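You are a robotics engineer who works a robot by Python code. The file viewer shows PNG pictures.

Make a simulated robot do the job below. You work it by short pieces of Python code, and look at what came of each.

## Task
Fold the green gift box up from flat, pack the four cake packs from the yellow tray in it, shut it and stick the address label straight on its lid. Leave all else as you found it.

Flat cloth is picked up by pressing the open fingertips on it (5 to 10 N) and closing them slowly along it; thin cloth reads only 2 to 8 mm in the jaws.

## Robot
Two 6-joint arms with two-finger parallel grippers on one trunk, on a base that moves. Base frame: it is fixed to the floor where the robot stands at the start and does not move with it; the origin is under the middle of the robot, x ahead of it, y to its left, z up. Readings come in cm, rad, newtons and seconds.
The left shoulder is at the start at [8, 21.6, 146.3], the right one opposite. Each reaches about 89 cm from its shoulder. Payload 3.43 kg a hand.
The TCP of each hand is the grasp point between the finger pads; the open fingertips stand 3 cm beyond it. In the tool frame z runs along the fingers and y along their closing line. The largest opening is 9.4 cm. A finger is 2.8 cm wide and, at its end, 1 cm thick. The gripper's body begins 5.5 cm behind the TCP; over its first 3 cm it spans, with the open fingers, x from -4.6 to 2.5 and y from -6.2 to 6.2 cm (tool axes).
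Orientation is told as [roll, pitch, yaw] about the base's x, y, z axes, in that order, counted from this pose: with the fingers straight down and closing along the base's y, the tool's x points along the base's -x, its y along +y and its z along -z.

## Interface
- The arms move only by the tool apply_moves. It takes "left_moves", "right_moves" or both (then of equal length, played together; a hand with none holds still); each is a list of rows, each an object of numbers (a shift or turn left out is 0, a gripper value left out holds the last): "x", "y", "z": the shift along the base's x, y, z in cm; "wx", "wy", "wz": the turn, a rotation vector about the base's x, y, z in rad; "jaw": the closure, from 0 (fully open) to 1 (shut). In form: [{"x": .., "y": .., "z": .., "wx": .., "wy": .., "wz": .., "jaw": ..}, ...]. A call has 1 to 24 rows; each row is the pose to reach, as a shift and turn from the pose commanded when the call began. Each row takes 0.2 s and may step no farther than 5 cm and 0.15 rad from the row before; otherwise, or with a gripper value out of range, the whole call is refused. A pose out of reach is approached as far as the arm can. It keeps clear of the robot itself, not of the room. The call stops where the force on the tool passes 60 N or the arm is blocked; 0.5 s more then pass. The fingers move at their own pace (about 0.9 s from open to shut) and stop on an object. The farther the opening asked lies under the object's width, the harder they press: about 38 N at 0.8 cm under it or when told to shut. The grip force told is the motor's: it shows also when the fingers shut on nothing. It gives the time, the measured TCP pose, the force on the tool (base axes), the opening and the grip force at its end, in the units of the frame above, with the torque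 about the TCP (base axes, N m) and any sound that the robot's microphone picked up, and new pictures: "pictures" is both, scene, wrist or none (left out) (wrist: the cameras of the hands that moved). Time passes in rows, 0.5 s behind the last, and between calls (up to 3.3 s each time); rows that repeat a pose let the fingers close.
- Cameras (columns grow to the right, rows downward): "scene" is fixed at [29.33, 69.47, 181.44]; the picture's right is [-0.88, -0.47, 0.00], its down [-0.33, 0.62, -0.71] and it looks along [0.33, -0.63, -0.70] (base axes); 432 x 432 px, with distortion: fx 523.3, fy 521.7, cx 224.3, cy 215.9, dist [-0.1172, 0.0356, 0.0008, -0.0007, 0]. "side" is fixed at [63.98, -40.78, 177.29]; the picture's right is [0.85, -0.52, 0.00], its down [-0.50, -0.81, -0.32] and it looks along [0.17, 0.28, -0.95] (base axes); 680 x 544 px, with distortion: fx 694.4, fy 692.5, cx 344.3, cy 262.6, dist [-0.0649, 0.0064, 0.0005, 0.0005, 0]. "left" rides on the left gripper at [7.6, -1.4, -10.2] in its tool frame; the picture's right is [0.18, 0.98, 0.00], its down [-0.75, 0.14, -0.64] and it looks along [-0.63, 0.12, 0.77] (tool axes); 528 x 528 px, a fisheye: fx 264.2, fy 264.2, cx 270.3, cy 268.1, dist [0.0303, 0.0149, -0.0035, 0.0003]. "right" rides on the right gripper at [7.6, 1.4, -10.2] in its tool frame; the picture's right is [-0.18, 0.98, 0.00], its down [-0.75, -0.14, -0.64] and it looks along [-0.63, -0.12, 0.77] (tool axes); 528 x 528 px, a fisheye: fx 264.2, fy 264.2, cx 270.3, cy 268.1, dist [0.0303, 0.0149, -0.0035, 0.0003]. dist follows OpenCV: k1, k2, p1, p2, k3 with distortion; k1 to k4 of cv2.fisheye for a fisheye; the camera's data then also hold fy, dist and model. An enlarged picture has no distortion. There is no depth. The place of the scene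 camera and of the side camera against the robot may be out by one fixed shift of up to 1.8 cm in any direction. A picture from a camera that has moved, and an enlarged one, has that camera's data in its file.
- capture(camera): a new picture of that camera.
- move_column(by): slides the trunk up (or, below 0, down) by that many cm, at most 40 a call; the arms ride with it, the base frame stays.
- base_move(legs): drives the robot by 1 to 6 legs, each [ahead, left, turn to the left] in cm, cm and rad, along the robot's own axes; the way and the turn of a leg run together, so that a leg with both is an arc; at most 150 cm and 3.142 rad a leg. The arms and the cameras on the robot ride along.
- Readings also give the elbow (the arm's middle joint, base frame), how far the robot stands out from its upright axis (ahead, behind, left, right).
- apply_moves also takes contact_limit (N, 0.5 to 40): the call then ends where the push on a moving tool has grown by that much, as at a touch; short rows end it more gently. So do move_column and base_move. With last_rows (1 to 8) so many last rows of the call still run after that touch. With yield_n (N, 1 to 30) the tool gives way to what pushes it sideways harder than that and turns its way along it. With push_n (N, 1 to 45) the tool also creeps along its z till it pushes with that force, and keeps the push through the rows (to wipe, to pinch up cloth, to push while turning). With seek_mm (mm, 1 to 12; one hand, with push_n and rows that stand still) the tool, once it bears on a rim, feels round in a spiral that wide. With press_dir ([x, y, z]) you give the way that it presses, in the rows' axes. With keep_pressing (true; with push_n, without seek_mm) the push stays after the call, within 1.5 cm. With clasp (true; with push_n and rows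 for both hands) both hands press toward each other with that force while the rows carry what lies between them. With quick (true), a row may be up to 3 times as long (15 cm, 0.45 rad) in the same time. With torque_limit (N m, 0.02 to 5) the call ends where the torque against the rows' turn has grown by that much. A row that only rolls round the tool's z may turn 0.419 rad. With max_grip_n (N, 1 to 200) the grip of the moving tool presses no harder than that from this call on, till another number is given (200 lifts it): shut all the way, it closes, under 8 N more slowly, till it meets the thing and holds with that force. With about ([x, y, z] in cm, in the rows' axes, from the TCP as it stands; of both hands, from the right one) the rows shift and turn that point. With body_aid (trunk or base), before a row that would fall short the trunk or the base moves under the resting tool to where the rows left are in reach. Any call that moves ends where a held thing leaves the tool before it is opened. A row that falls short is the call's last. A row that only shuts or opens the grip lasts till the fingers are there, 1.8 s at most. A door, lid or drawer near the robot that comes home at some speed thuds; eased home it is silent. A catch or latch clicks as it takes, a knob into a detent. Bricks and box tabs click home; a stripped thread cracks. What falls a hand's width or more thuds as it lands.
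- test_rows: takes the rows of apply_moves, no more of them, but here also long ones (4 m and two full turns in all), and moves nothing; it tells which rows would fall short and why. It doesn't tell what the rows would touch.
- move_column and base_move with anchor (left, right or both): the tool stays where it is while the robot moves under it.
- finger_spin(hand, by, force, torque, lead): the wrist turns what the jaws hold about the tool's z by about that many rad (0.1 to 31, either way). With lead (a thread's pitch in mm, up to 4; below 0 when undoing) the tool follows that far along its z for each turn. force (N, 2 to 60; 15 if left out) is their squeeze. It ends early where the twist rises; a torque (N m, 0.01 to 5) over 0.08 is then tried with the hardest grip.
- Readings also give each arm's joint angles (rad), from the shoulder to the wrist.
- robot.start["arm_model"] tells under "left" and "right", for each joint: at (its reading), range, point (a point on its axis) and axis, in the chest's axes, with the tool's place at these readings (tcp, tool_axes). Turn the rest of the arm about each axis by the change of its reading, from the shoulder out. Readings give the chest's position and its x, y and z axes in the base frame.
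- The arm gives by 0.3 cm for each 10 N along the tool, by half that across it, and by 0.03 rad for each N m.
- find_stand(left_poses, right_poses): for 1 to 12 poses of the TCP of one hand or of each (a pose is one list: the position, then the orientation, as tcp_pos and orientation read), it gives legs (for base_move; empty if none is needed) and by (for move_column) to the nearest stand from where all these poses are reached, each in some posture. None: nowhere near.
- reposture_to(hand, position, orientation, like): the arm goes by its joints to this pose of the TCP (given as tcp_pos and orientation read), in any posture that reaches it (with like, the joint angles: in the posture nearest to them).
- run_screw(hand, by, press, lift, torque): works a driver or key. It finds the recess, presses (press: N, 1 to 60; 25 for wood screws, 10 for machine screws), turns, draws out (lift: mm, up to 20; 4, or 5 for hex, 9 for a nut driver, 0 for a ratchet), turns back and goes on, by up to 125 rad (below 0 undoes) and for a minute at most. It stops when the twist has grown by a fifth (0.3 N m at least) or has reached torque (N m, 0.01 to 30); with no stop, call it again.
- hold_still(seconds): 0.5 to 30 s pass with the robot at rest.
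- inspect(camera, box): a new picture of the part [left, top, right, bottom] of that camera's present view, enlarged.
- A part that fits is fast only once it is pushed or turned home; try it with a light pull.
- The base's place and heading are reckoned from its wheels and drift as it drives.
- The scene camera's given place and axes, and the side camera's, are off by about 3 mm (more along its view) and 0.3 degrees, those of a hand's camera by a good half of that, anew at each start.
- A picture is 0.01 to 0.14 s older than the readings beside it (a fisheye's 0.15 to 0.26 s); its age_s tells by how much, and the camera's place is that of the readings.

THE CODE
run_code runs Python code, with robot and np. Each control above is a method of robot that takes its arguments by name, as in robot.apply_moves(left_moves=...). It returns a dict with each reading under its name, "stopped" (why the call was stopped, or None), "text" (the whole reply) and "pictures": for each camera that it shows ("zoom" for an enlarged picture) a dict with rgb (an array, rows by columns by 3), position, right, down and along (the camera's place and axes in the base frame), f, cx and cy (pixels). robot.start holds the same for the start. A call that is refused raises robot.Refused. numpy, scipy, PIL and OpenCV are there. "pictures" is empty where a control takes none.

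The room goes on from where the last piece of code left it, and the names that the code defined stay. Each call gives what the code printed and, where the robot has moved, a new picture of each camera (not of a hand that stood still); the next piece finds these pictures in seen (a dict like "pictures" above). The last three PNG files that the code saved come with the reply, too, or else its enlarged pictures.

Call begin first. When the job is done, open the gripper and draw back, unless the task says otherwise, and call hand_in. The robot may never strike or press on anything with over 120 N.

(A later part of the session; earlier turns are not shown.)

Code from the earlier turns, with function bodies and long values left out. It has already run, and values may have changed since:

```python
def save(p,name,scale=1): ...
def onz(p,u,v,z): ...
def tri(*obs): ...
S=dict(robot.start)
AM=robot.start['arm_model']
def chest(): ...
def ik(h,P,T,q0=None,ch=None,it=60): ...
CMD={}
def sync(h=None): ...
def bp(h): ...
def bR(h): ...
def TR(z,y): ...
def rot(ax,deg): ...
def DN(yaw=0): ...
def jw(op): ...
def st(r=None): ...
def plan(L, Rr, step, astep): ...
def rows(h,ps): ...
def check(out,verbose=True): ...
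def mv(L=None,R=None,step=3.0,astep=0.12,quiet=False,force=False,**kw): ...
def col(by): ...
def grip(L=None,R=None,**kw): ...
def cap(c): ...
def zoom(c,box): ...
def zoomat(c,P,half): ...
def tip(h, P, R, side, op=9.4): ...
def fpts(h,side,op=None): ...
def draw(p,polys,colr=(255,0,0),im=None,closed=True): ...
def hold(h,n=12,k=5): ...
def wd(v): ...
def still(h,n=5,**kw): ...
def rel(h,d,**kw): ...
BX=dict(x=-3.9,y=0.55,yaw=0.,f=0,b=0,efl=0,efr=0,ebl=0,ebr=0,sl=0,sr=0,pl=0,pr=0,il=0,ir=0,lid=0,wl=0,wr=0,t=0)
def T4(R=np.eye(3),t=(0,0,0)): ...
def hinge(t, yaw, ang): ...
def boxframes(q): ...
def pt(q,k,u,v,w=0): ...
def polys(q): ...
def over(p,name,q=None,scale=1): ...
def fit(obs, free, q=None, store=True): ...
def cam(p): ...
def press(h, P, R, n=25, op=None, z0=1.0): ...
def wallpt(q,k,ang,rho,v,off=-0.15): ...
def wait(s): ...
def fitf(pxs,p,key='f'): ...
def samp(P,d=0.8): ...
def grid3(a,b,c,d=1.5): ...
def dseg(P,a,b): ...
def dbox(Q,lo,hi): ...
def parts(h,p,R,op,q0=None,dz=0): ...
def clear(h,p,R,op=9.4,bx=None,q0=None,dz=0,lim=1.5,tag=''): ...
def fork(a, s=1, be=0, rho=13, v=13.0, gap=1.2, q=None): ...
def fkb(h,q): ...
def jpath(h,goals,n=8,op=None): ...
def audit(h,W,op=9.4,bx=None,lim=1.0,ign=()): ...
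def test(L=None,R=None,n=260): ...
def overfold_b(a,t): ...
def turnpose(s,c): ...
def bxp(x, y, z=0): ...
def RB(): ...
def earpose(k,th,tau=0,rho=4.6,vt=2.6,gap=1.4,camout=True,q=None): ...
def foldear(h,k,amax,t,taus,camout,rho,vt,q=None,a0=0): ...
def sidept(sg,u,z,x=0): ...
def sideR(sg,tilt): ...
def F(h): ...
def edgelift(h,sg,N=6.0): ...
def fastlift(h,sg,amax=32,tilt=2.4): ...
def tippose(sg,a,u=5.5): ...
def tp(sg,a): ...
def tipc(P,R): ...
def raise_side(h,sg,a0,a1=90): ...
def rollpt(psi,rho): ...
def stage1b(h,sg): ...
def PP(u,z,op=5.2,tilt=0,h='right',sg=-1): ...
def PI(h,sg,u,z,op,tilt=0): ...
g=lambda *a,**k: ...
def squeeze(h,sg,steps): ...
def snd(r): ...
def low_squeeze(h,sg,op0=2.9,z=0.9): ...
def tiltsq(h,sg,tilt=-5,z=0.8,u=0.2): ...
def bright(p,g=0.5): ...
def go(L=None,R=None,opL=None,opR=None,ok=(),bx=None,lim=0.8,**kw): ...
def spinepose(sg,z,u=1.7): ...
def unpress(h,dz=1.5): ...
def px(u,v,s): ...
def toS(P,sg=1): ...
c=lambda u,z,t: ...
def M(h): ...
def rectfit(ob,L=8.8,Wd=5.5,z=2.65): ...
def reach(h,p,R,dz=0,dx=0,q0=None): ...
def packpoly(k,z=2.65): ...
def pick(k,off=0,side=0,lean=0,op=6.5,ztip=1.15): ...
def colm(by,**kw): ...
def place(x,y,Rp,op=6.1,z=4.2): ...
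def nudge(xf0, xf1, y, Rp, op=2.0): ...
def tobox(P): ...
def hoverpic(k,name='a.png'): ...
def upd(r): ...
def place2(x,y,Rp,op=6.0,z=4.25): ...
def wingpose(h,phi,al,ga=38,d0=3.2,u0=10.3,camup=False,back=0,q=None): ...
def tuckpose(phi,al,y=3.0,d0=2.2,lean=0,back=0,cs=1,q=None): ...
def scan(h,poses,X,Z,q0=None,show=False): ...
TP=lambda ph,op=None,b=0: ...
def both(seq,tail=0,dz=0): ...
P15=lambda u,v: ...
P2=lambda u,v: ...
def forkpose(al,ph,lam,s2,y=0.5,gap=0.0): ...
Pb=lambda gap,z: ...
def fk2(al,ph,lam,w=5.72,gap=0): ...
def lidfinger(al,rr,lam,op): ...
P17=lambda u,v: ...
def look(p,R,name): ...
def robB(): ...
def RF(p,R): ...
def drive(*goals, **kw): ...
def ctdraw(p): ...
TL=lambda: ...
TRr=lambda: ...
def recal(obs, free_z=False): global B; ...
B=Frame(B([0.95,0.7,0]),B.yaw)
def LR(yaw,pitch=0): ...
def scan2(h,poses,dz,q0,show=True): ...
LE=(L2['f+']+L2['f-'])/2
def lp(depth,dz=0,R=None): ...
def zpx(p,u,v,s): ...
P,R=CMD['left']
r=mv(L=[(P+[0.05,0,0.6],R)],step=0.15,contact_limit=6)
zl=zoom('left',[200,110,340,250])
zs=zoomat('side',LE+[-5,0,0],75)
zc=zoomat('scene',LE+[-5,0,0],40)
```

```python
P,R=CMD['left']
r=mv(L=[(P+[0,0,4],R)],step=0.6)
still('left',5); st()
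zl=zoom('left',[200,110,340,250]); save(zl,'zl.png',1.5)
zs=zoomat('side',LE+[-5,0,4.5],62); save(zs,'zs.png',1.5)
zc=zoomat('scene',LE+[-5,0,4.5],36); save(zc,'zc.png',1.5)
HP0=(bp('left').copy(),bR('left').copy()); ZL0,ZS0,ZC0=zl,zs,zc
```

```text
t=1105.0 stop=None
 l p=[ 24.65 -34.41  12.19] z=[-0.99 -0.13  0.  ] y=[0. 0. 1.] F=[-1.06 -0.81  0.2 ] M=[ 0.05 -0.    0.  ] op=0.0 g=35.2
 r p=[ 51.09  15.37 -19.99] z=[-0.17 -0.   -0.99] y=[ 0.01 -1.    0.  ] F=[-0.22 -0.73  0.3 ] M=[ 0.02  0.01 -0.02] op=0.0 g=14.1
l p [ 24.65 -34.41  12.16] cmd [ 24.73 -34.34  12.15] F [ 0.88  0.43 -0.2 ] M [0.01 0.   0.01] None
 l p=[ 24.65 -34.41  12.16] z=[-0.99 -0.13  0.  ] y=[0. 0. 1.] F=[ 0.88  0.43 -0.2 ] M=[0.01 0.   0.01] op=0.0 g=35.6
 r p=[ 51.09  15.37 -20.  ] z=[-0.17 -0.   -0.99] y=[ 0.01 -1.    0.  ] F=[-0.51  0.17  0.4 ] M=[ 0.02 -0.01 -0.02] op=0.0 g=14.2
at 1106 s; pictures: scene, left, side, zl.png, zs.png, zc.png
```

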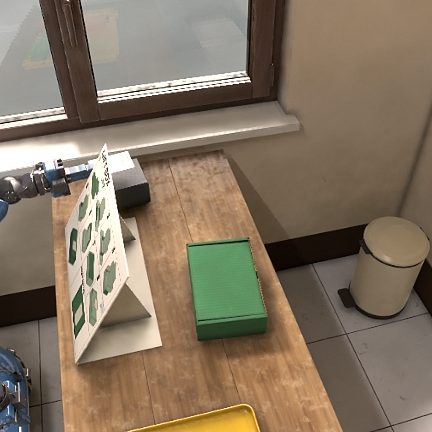

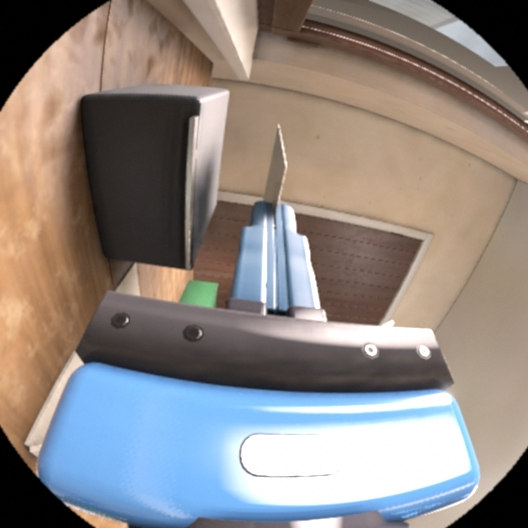

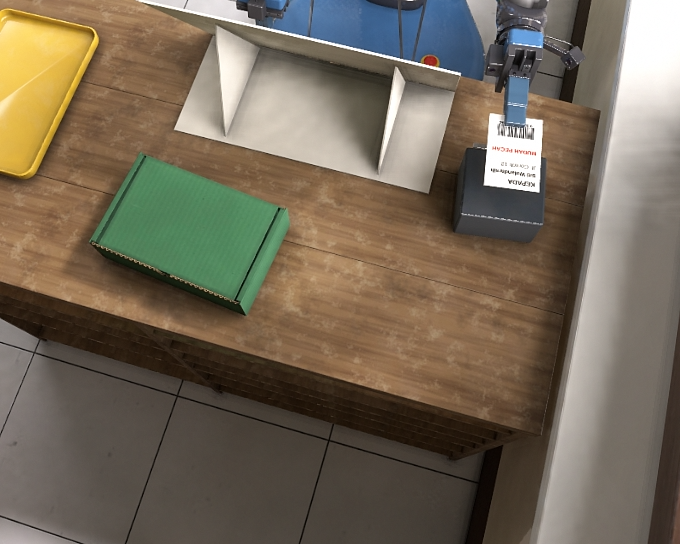

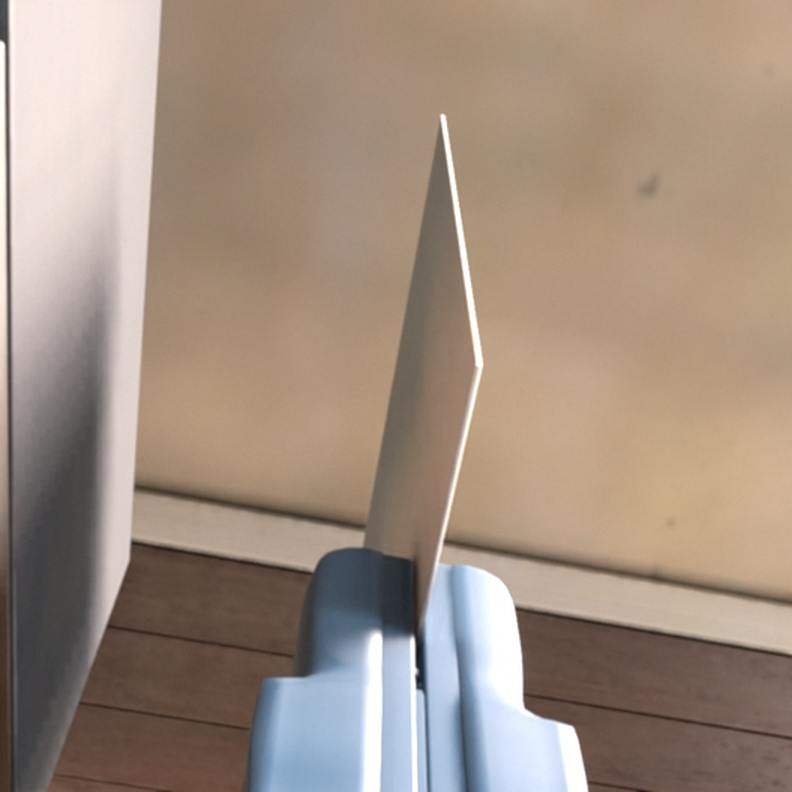

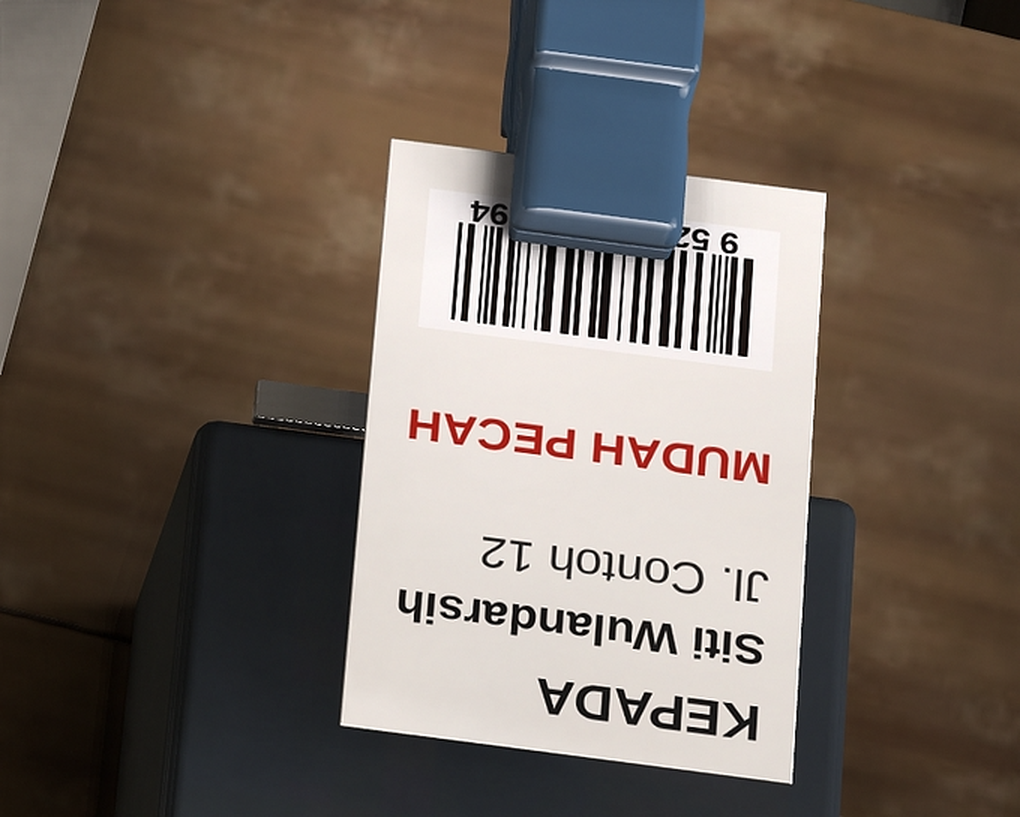

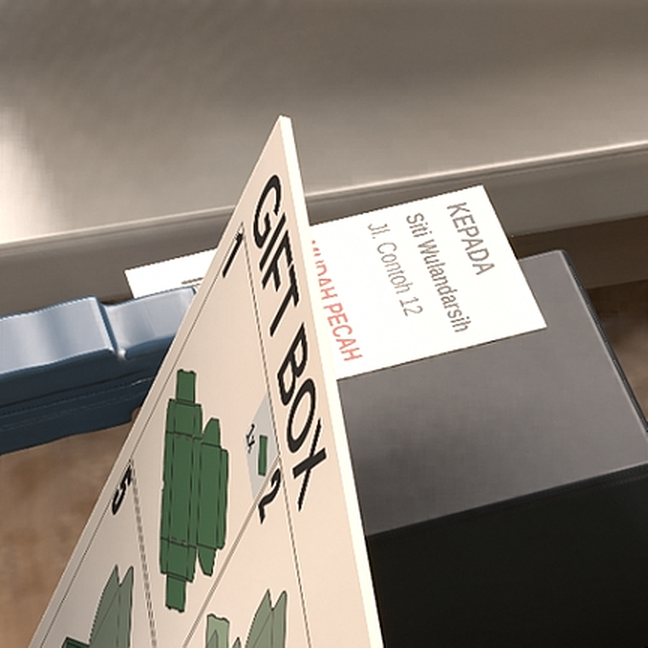

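```python
def uz(u,v,s): return (u+.5)/s-.5,(v+.5)/s-.5
C=np.array([onz(ZS0,*uz(*uv,1.5),12.14) for uv in [(392,139),(827,192),(792,783),(341,725)]]); print(C.round(2))
print('sides',[np.linalg.norm(C[i]-C[(i+1)%4]).round(2) for i in range(4)])
for a,b in [(3,0),(2,1)]: d=C[b]-C[a]; print('long yaw',np.degrees(np.arctan2(d[1],d[0])))
for a,b in [(1,0),(2,3)]: d=C[b]-C[a]; print('short yaw',np.degrees(np.arctan2(d[1],d[0]))-90)
Ft=np.array([onz(ZS0,*uz(*uv,1.5),12.2) for uv in [(509,239),(672,260)]]); print(Ft.round(2), np.linalg.norm(Ft[0]-Ft[1]))
print('tool yaw',np.degrees(np.arctan2(-HP0[1][1,2],-HP0[1][0,2])))
print(tri((ZS0,*uz(792,783,1.5)),(ZC0,*uz(482,186,1.5))), tri((ZS0,*uz(341,725,1.5)),(ZC0,*uz(547,327,1.5))), tri((ZS0,*uz(827,192,1.5)),(ZC0,*uz(125,269,1.5))))
# wrist: corners on the tool's mid plane
for uv in [(443,114),(481,366)]:
    o,d=zpx(ZL0,*uv,1.5); o=HP0[1].T@(o-HP0[0]); d=HP0[1].T@d
    t=(3.8-o[0])/d[0]; print(uv,(o+t*d).round(2))
print(robB(), S['chest position'])
```

```text
[[ 23.36 -31.67  12.14]
 [ 24.38 -39.17  12.14]
 [ 13.09 -40.65  12.14]
 [ 12.09 -33.16  12.14]]
sides [np.float64(7.57), np.float64(11.38), np.float64(7.56), np.float64(11.37)]
long yaw 7.522808726295053
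long yaw 7.473737739698562
short yaw 7.742566098612713
short yaw 7.615659479068441
[[ 21.93 -34.02  12.2 ]
 [ 22.29 -36.82  12.2 ]] 2.82153534767298
tool yaw 7.332101884782383
(array([ 13.12, -40.66,  12.14]), [0.03, 0.03]) (array([ 12.1 , -33.16,  12.12]), [0.0, 0.0]) (array([ 24.39, -39.18,  12.21]), [0.05, 0.05])
(443, 114) [ 3.8  -0.1  14.97]
(481, 366) [ 3.8  -0.08  2.04]
(array([82.12, -3.41,  0.  ]), np.float64(-179.641124965929)) [125.94, 48.85, 110.04]
at 1106 s; pictures: none, as the robot has not moved
```

```python
for h in ('left','right'): print(h,np.array(AM[h]['range']).round(2).tolist())
c0,C0=chest(); print(B.inv(c0), robB())
def chestat(x,y,hd,z): return B(np.array([x,y,z])), B.R@rot('z',hd)
LW,LL=7.57,11.38; LZ0=3-1.745; LX=0.23
def labpose(pitch,hgap=0.0,cx=0.0,cy=-2.0,yaw=None,zl=6.75):
    # label's far edge hgap above the lid, where it lies when flat and centred on (cx,cy)
    yaw=BX['yaw']-180 if yaw is None else yaw
    R=LR(yaw,pitch); far=bxp(cx+LL/2,cy,zl+hgap)
    return far-R@np.array([LX,0,LZ0+LL]),R
P,R=labpose(8); print(P,R.round(2))
qL=np.array(S['left_joint angles'])
for (x,y,hd) in [(-56,-10,0),(-56,0,0),(-56,10,0),(-56,-18,0),(-56,0,20),(-56,10,-20),(-56,20,-20),(-56,20,-35),(-56,-10,20)]:
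    for z in (32,45,60,68):
        sol=[]
        for q0 in (qL,[0.2,0,0,2,-2,-0.6,0.3],[0.2,0,0,2,2,-0.6,-3.0],[0.2,0,0,2,0,0.6,-1.57],[0,0.3,0,2,-1.3,-0.8,0]):
            q,e,pts=ik('left',B(P),B.R@R,q0,chestat(x,y,hd,z),it=200)
            if e<0.1 and not any(abs(q-s).max()<0.1 for s in sol): sol.append(q)
        print((x,y,hd,z),[s[[0,1,3,4,5,6]].round(2).tolist() for s in sol])
```

```text
left [[-1.87, 1.87], [-1.15, 2.16], [0.0, 0.0], [0.03, 2.57], [-2.86, 2.86], [-2.01, 2.01], [-3.0, 3.0]]
right [[-1.87, 1.87], [-1.15, 2.16], [0.0, 0.0], [0.03, 2.57], [-2.86, 2.86], [-2.01, 2.01], [-3.0, 3.0]]
[82.28 -3.31 32.04] (array([82.12, -3.41,  0.  ]), np.float64(-179.641124965929))
[-9.73  4.19  8.51] [[ 0.11  0.14  0.98]
 [ 0.99 -0.02 -0.11]
 [-0.    0.99 -0.14]]
(-56, -10, 0, 32) [[-0.28, -0.37, 2.53, -0.25, -0.74, -1.36]]
(-56, -10, 0, 45) [[-0.28, -0.47, 2.17, -0.56, -0.31, -1.01]]
(-56, -10, 0, 60) [[-0.28, -0.38, 1.63, 0.74, 0.25, -2.27], [-0.28, -0.38, 1.63, -2.4, -0.25, 0.87]]
(-56, -10, 0, 68) [[-0.28, -0.26, 1.24, 0.37, 0.47, -1.88], [-0.28, -0.26, 1.24, -2.77, -0.47, 1.26]]
(-56, 0, 0, 32) [[-0.7, -0.22, 2.41, -0.74, -0.94, -0.98]]
(-56, 0, 0, 45) [[-0.7, -0.33, 2.08, -1.1, -0.66, -0.48]]
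(-56, 0, 0, 60) [[-0.7, -0.26, 1.54, -1.76, -0.59, 0.32], [-0.7, -0.26, 1.54, 1.38, 0.59, -2.82]]
(-56, 0, 0, 68) [[-0.7, -0.13, 1.13, -2.11, -0.69, 0.75], [-0.7, -0.13, 1.13, 1.03, 0.69, -2.39]]
(-56, 10, 0, 32) [[-0.95, -0.02, 2.21, -0.97, -1.1, -0.83]]
(-56, 10, 0, 45) [[-0.95, -0.13, 1.9, -1.22, -0.9, -0.38]]
(-56, 10, 0, 60) [[-0.95, -0.06, 1.35, -1.64, -0.83, 0.25], [-0.95, -0.06, 1.35, 1.51, 0.83, -2.89]]
(-56, 10, 0, 68) [[-0.95, 0.09, 0.89, -1.91, -0.89, 0.66], [-0.95, 0.08, 0.89, 1.24, 0.89, -2.48]]
(-56, -18, 0, 32) [[0.16, -0.39, 2.54, 0.39, -0.76, -1.9]]
(-56, -18, 0, 45) [[0.16, -0.49, 2.18, 0.8, -0.37, -2.37], [0.16, -0.49, 2.18, -2.34, 0.37, 0.77]]
(-56, -18, 0, 60) [[0.16, -0.39, 1.64, -0.97, 0.32, -0.66]]
(-56, -18, 0, 68) [[0.16, -0.27, 1.25, -0.56, 0.51, -1.11]]
(-56, 0, 20, 32) [[-0.92, -0.02, 2.22, -0.6, -0.88, -1.09]]
(-56, 0, 20, 45) [[-0.92, -0.13, 1.9, -0.95, -0.57, -0.64]]
(-56, 0, 20, 60) [[-0.92, -0.07, 1.36, -1.82, -0.47, 0.34], [-0.92, -0.07, 1.36, 1.33, 0.47, -2.8]]
(-56, 0, 20, 68) [[-0.92, 0.08, 0.9, -2.29, -0.62, 0.89], [-0.92, 0.08, 0.9, 0.85, 0.62, -2.25]]
(-56, 10, -20, 32) [[-0.73, -0.21, 2.41, -1.08, -1.19, -0.76]]
(-56, 10, -20, 45) [[-0.73, -0.32, 2.07, -1.29, -1.02, -0.3]]
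(-56, 10, -20, 60) [[-0.73, -0.25, 1.53, -1.6, -0.96, 0.26], [-0.73, -0.25, 1.53, 1.54, 0.96, -2.88]]
(-56, 10, -20, 68) [[-0.73, -0.12, 1.13, -1.79, -0.99, 0.59], [-0.73, -0.12, 1.13, 1.35, 0.99, -2.55]]
(-56, 20, -20, 32) [[-0.88, 0.04, 2.15, -1.18, -1.29, -0.71]]
(-56, 20, -20, 45) [[-0.88, -0.07, 1.84, -1.32, -1.16, -0.29]]
(-56, 20, -20, 60) [[-0.88, -0.0, 1.29, -1.56, -1.1, 0.25], [-0.88, -0.0, 1.29, 1.58, 1.1, -2.89]]
(-56, 20, -20, 68) [[-0.88, 0.16, 0.79, -1.73, -1.12, 0.62], [-0.88, 0.16, 0.79, 1.41, 1.12, -2.52]]
(-56, 20, -35, 32) [[-0.7, -0.11, 2.31, -1.23, -1.36, -0.69]]
(-56, 20, -35, 45) [[-0.7, -0.22, 1.98, -1.35, -1.24, -0.26]]
(-56, 20, -35, 60) [[-0.7, -0.15, 1.45, -1.53, -1.17, 0.24], [-0.7, -0.15, 1.45, 1.61, 1.18, -2.9]]
(-56, 20, -35, 68) [[-0.7, -0.02, 1.02, -1.66, -1.18, 0.56], [-0.7, -0.02, 1.02, 1.49, 1.18, -2.58]]
(-56, -10, 20, 32) [[-0.6, -0.13, 2.33, -0.19, -0.78, -1.41]]
(-56, -10, 20, 45) [[-0.6, -0.24, 2.0, -0.4, -0.36, -1.18]]
(-56, -10, 20, 60) [[-0.6, -0.18, 1.47, 0.78, 0.19, -2.32], [-0.6, -0.18, 1.47, -2.36, -0.19, 0.82]]
(-56, -10, 20, 68) [[-0.6, -0.04, 1.04, 0.32, 0.45, -1.84], [-0.6, -0.04, 1.04, -2.82, -0.45, 1.3]]
at 1106 s; pictures: none, as the robot has not moved
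```

```python
colm(18,contact_limit=10); st()
```

```text
col None 17.61 [ 24.61 -34.35  30.18] [ 24.73 -34.34  30.15] [51.11 15.39 -2.04]
 l p=[ 24.61 -34.35  30.18] z=[-0.99 -0.13  0.  ] y=[0. 0. 1.] F=[ 1.18 -1.24  0.  ] M=[0.01 0.02 0.01] op=0.0 g=35.1
 r p=[51.11 15.39 -2.04] z=[-0.17 -0.   -0.99] y=[ 0.01 -1.    0.  ] F=[-0.09  0.2   0.2 ] M=[-0.01 -0.01  0.  ] op=0.0 g=13.9
at 1118 s; pictures: scene, right, left, side
```

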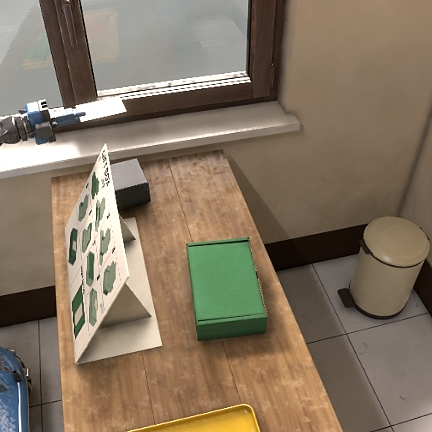

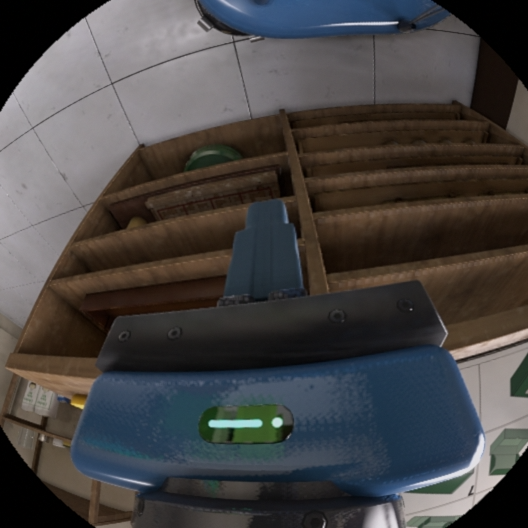

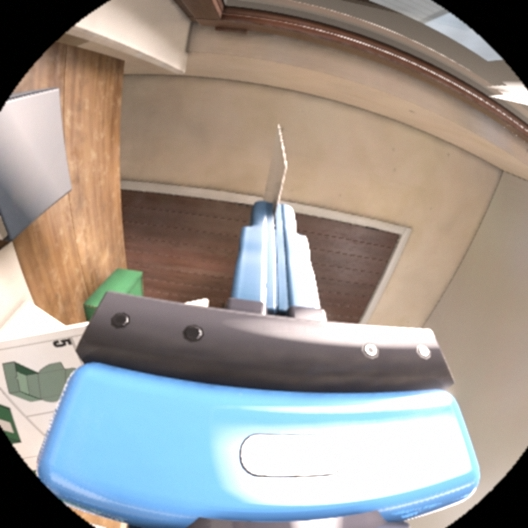

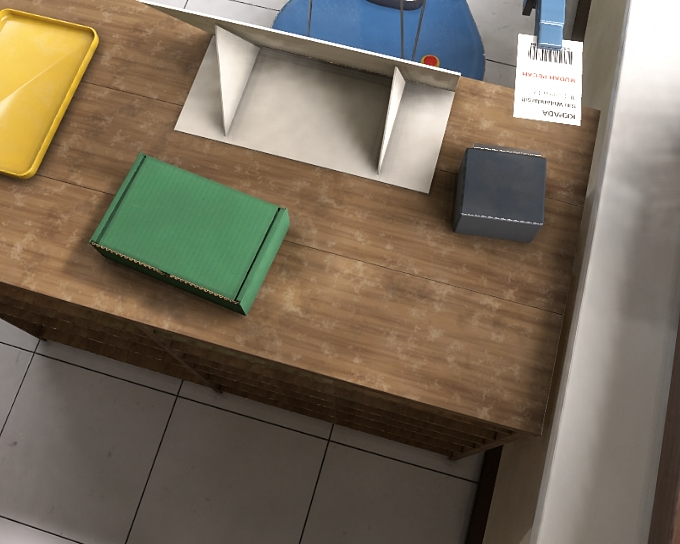

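```python
colm(18); st(); print(B.inv(chest()[0]))
for p,yw,pt_ in [([42,4,36],-50,0),([42,6,36],-45,0),([40,4,34],-50,10),([38,2,32],-55,0),([36,6,30],-50,20)]:
    P,R=RF(p,LR(yw,pt_)); q,e,pts=ik('left',B(P),B.R@R,it=200)
    o,hd=robB(); J=(B.inv(pts)-o)@rot('z',hd)
    print(p,yw,pt_,round(e,2),q.round(2),'elbow',J[3].round(0),'wrist',J[5].round(0))
```

```text
col None 18.25 [ 24.77 -34.39  48.1 ] [ 24.73 -34.34  48.15] [51.12 15.37 15.95]
 l p=[ 24.77 -34.39  48.1 ] z=[-0.99 -0.13  0.  ] y=[0. 0. 1.] F=[ 0.31  0.52 -0.7 ] M=[-0.01 -0.   -0.03] op=0.0 g=34.8
 r p=[51.12 15.37 15.95] z=[-0.17 -0.   -0.99] y=[ 0.01 -1.    0.  ] F=[-0.31 -0.52  0.4 ] M=[0.   0.04 0.01] op=0.0 g=14.4
[82.23 -3.31 67.9 ]
[42, 4, 36] -50 0 0.0 [-0.08 -0.4   0.    2.18  1.37 -0.81 -2.85] elbow [-3. 22. 33.] wrist [29. 20. 36.]
[42, 6, 36] -45 0 0.0 [-0.05 -0.44  0.    2.21  1.36 -0.76 -2.86] elbow [-4. 22. 34.] wrist [28. 20. 36.]
[40, 4, 34] -50 10 0.0 [-0.1  -0.45  0.    2.26  1.12 -0.87 -2.66] elbow [-5. 23. 34.] wrist [27. 19. 38.]
[38, 2, 32] -55 0 1.99 [-0.14 -0.48  0.    2.1   1.52 -0.82 -3.  ] elbow [-5. 23. 34.] wrist [26. 19. 32.]
[36, 6, 30] -50 20 0.0 [-0.05 -0.56  0.    2.3   1.   -0.97 -2.65] elbow [-8. 22. 35.] wrist [24. 21. 37.]
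at 1121 s; pictures: scene, right, left, side
```

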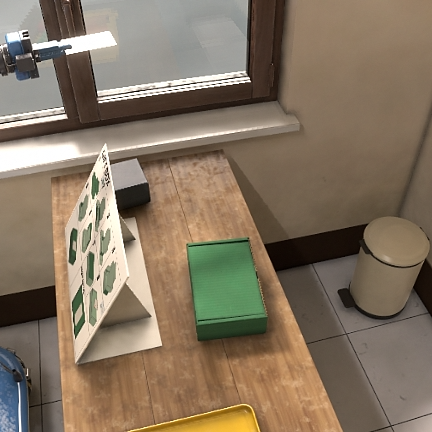

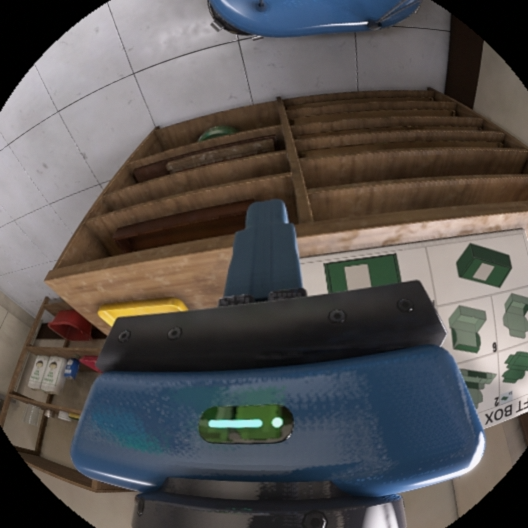

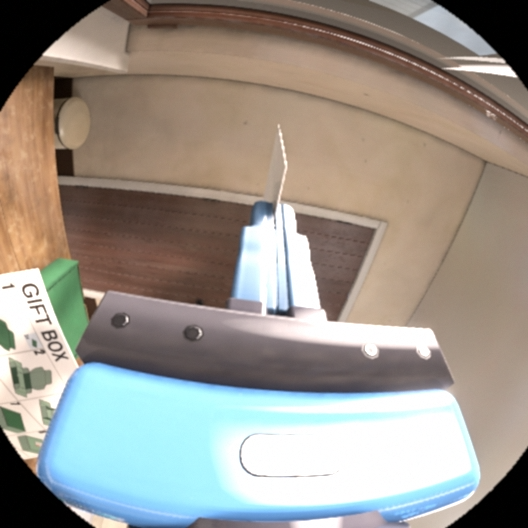

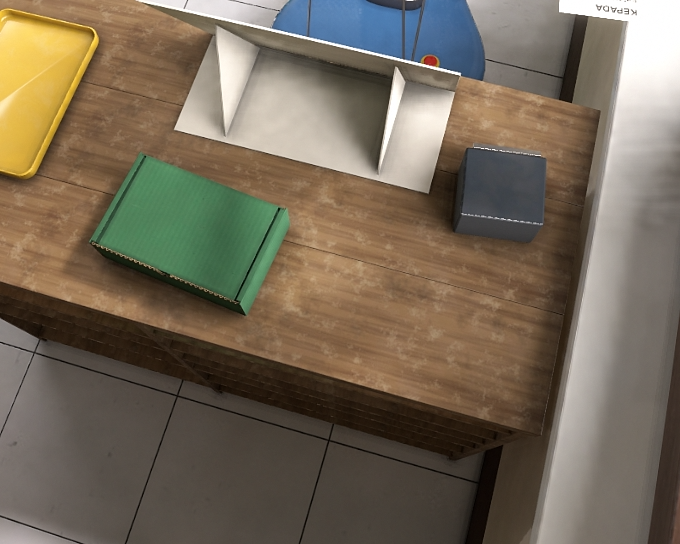

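```python
TLab=lambda:RF([39,6,36],LR(-47,15))
W=jpath('left',[TLab()],n=8)
for w in W: print(w[0].round(1), w[1][:,2].round(2))
test(L=W)
go(L=W,step=2.5,astep=0.08); still('left',3); print(S['left_joint angles'],S['stands out'])
```

```text
[ 25.8 -30.9  45.6] [-1.   -0.03 -0.07]
[ 27.3 -27.5  43.3] [-0.99  0.08 -0.12]
[ 29.1 -24.2  41.3] [-0.97  0.19 -0.17]
[ 31.3 -20.9  39.6] [-0.93  0.3  -0.21]
[ 33.9 -17.7  38.2] [-0.88  0.41 -0.24]
[ 36.7 -14.8  37.1] [-0.82  0.52 -0.26]
[ 39.8 -12.1  36.4] [-0.74  0.61 -0.27]
[43.2 -9.7 36. ] [-0.66  0.7  -0.26]
every row is in reach
audit left {}
t=1124.1 stop=None
 l p=[43.28 -9.69 36.04] z=[-0.66  0.7  -0.26] y=[-0.18  0.19  0.96] F=[-0.41  0.6   0.3 ] M=[-0.03  0.01 -0.01] op=0.0 g=35.7
 r p=[51.05 15.34 15.87] z=[-0.17 -0.   -0.99] y=[ 0.01 -1.    0.  ] F=[ 0.26 -0.47 -0.4 ] M=[-0.04 -0.   -0.02] op=0.0 g=14.1
l p [43.07 -9.73 36.03] cmd [43.16 -9.65 36.  ] F [ 0.32  0.38 -0.2 ] M [0.03 0.02 0.  ] None
[-0.047, -0.476, 0.0, 2.402, 0.946, -0.981, -2.478] [42.3, 39.6, 38.0, 38.1]
at 1125 s; pictures: scene, left, side
```

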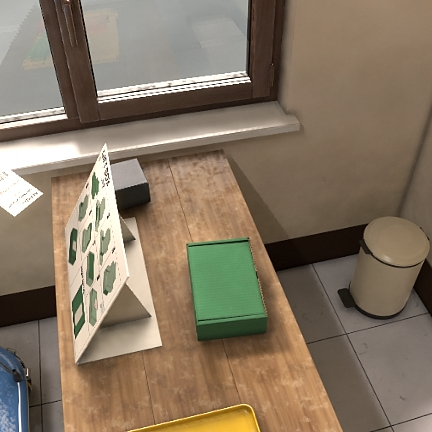

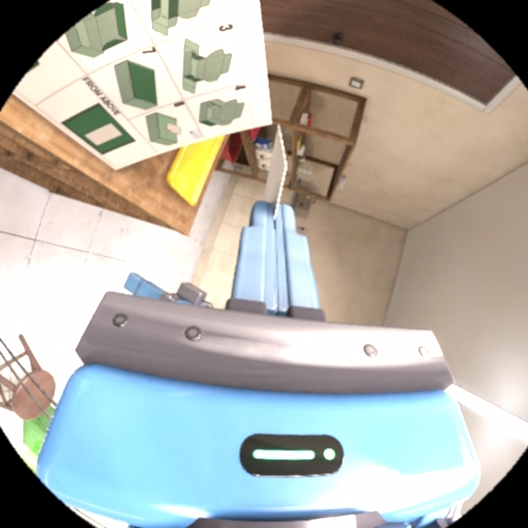

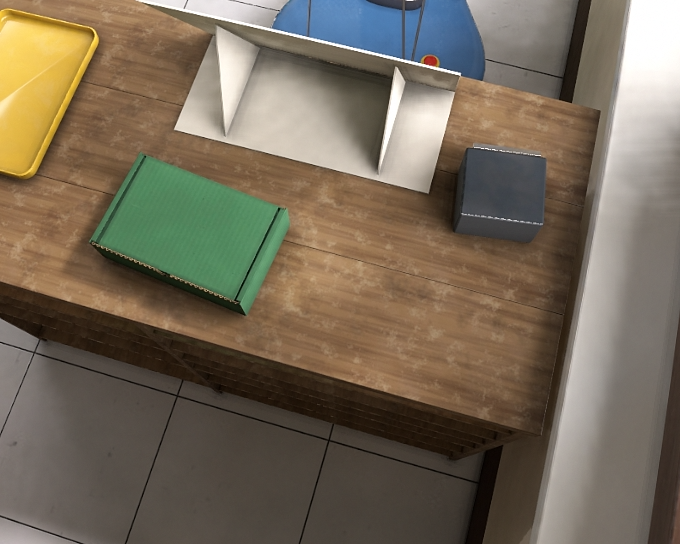

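```python
drive((70,30,-180)); st()
```

```text
[[11.91, -33.48, -0.01]] None []
(array([70.12, 30.12,  0.  ]), np.float64(-179.52303106703062)) [42.3, 39.0, 34.8, 34.7]
 l p=[31.07 23.54 36.14] z=[-0.66  0.7  -0.26] y=[-0.18  0.19  0.96] F=[-0.36  0.04  1.1 ] M=[ 0.   -0.03 -0.01] op=0.0 g=35.3
 r p=[38.99 48.74 15.94] z=[-0.17 -0.   -0.99] y=[ 0.01 -1.   -0.  ] F=[-0.01  0.14  0.2 ] M=[-0.01 -0.02 -0.01] op=0.0 g=13.6
at 1128 s; pictures: scene, right, left, side
```

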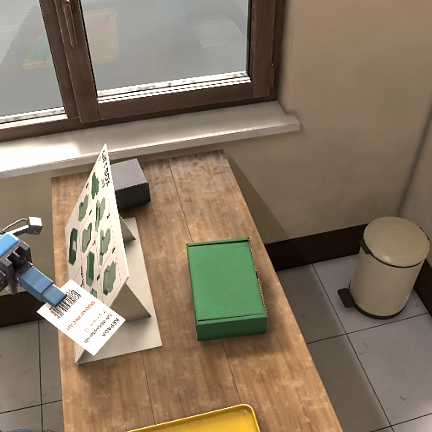

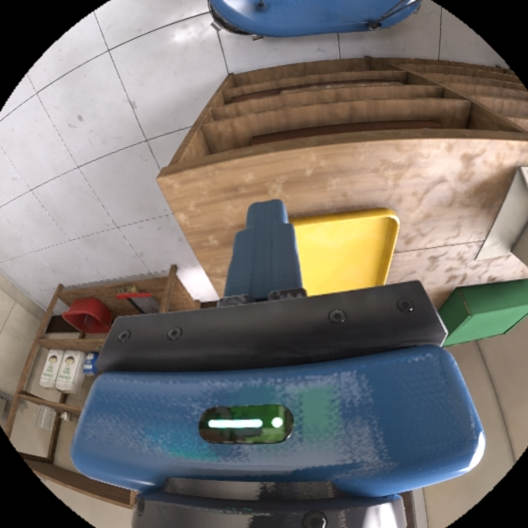

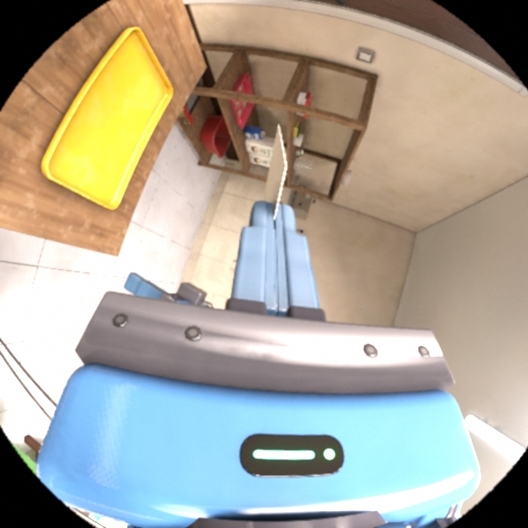

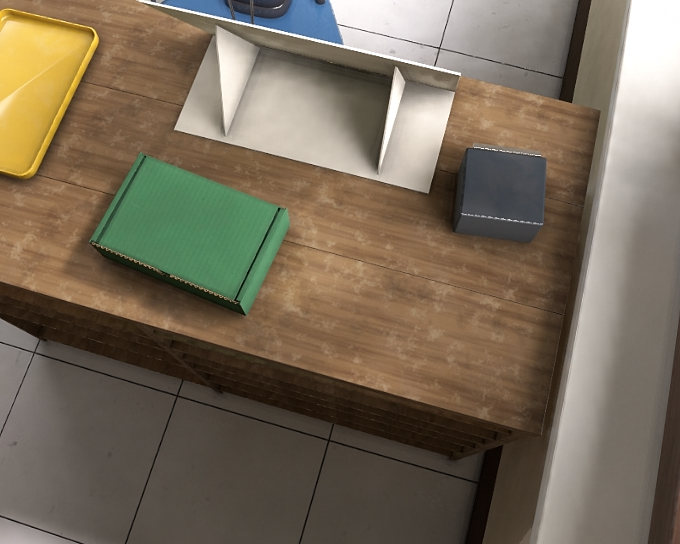

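```python
p=cap('right'); print(onz(p,158,178,0).round(1), onz(p,231,73,-78).round(1), onz(p,175,264,-78).round(1))
drive((67.8,52,-180))
p=cap('right'); im=ctdraw(p); save(im,'r.png',1.5)
```

```text
[36.8 60.9  0. ] [ 36.   60.2 -78. ] [-55.6 120.7 -78. ]
[[2.14, -21.9, -0.01]] None []
(array([67.78, 51.88,  0.  ]), np.float64(-179.86488005642937)) [42.3, 40.3, 36.9, 36.7]
at 1131 s; pictures: scene, right, left, side, r.png
```

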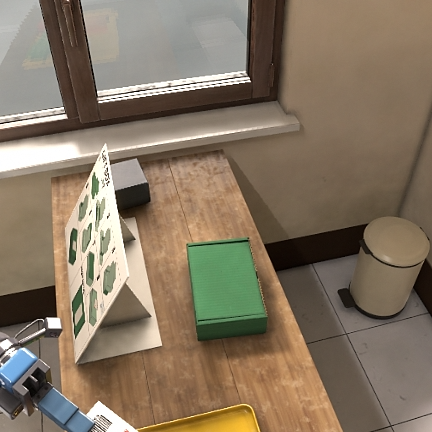

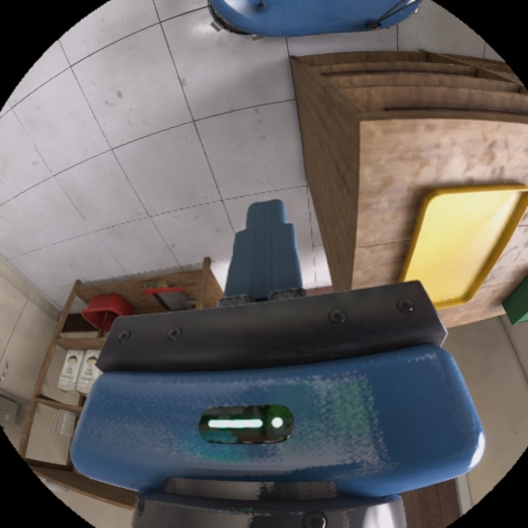

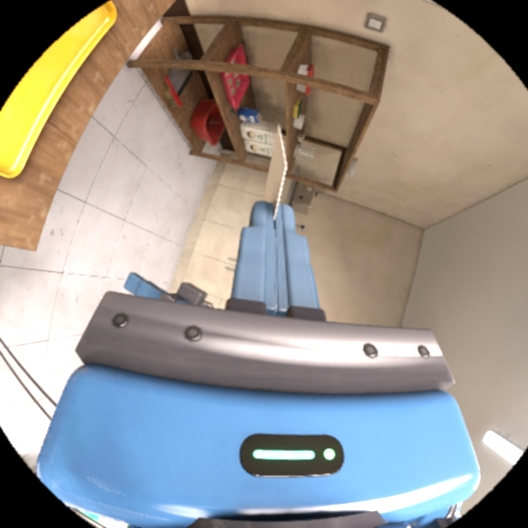

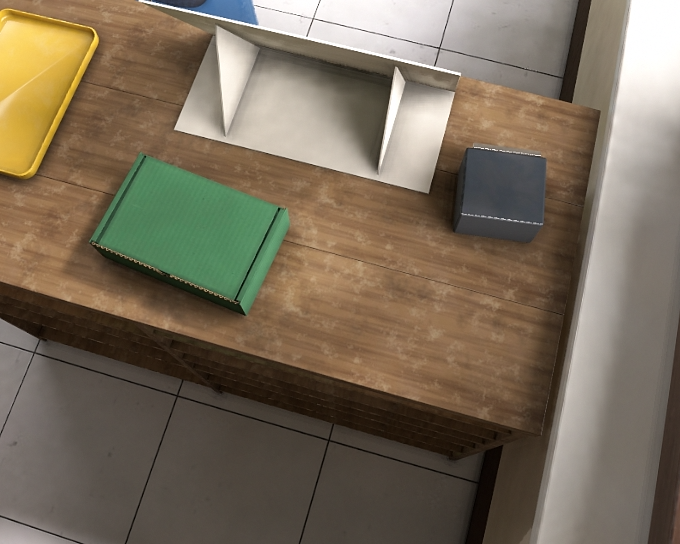

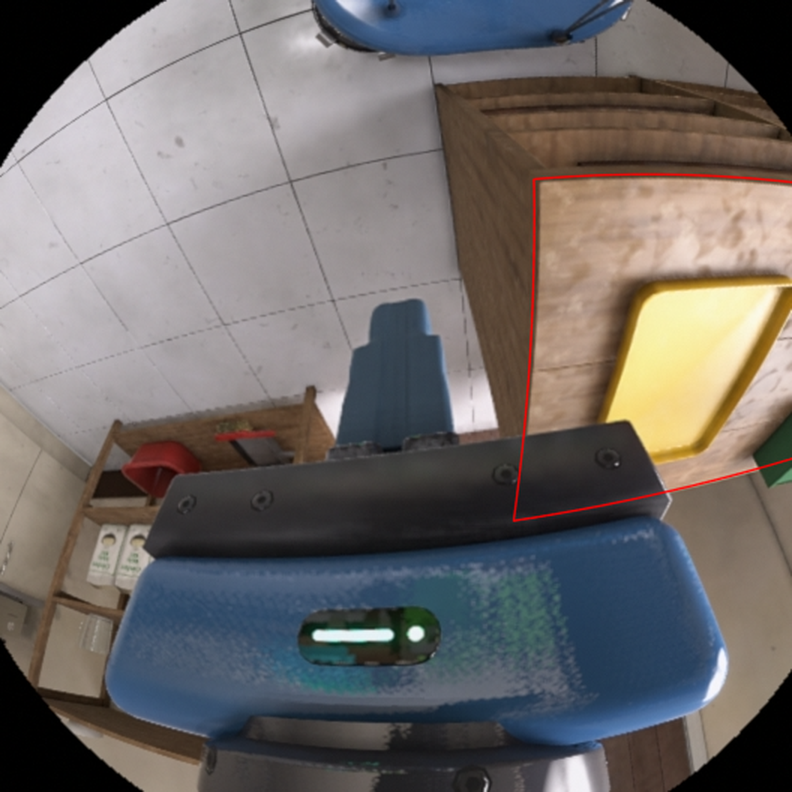

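```python
r=drive((67.7,72,-180))
if r['stopped'] is None: r=drive((67.8,92,-180))
if r['stopped'] is None: r=drive((67.8,108,-180),(60,116,-180))
st()
```

```text
[[0.04, -20.12, -0.0]] None []
(array([68.08, 71.88,  0.  ]), np.float64(-180.31605410917288)) [42.3, 40.3, 36.9, 33.3]
[[0.39, -20.12, 0.01]] None []
(array([67.56, 91.75,  0.  ]), np.float64(-179.83188917247767)) [42.3, 40.2, 36.1, 33.0]
[[-0.28, -16.25, -0.0], [7.8, -8.0, 0.0]] None []
(array([ 59.78, 115.2 ,   0.  ]), np.float64(-179.9822748218614)) [42.4, 39.7, 35.6, 37.8]
 l p=[ 20.76 109.14  36.07] z=[-0.66  0.71 -0.26] y=[-0.18  0.19  0.96] F=[-1.15  0.18 -0.1 ] M=[ 0.01 -0.03  0.02] op=0.0 g=35.0
 r p=[ 28.93 134.16  15.95] z=[-0.17  0.   -0.99] y=[-0. -1.  0.] F=[ 0.34 -0.68  0.6 ] M=[-0.03 -0.   -0.02] op=0.0 g=14.1
at 1141 s; pictures: scene, right, left, side
```

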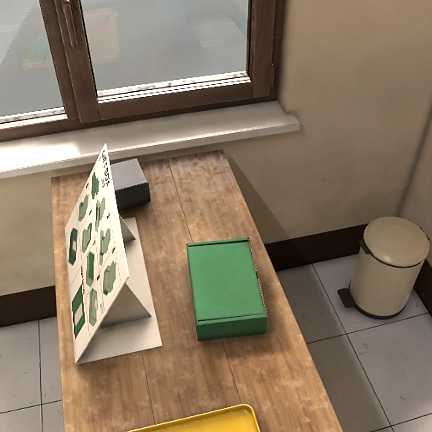

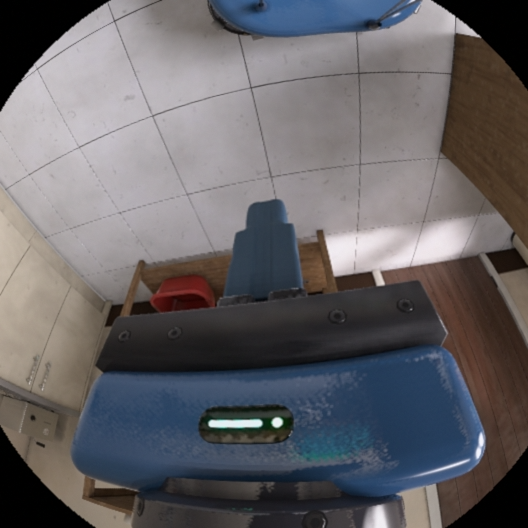

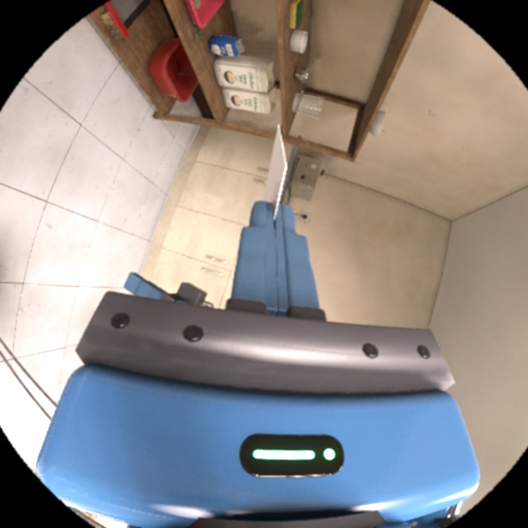

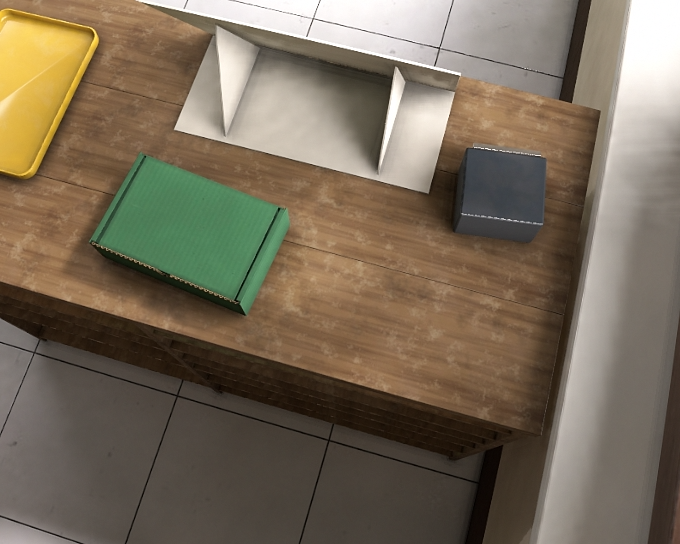

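```python
p=cap('right'); print(onz(p,455,34,-78).round(1), onz(p,441,151,-78).round(1), onz(p,320,230,-78).round(1))
o,_=robB()
r=drive((o[0],o[1],-90),(o[0],o[1],0))
if r['stopped'] is None: r=drive((25,110,0))
st()
pr=cap('right'); save(ctdraw(pr),'r.png',1.5); pl=cap('left'); save(ctdraw(pl),'l.png',1.5)
```

```text
[ 35.5  60.1 -78. ] [-16.8  59.5 -78. ] [-56.9 120.4 -78. ]
[[0.0, 0.0, 1.57], [0.0, 0.0, 1.57]] None []
(array([ 60.06, 115.14,   0.  ]), np.float64(6.855225480700357)) [42.3, 39.3, 36.3, 35.5]
[[-35.43, -0.91, -0.12]] None []
(array([ 25.43, 112.19,   0.  ]), np.float64(0.24515198730649587)) [42.2, 39.7, 37.1, 35.4]
 l p=[ 64.53 118.65  36.11] z=[ 0.66 -0.7  -0.27] y=[ 0.18 -0.19  0.96] F=[-0.04 -0.36  0.2 ] M=[0.02 0.02 0.  ] op=0.0 g=35.9
 r p=[56.55 93.45 15.83] z=[ 0.17  0.   -0.98] y=[-0.  1.  0.] F=[ 0.36 -0.04 -0.9 ] M=[-0.01 -0.01  0.02] op=0.0 g=14.0
at 1153 s; pictures: scene, right, left, side, r.png, l.png
```

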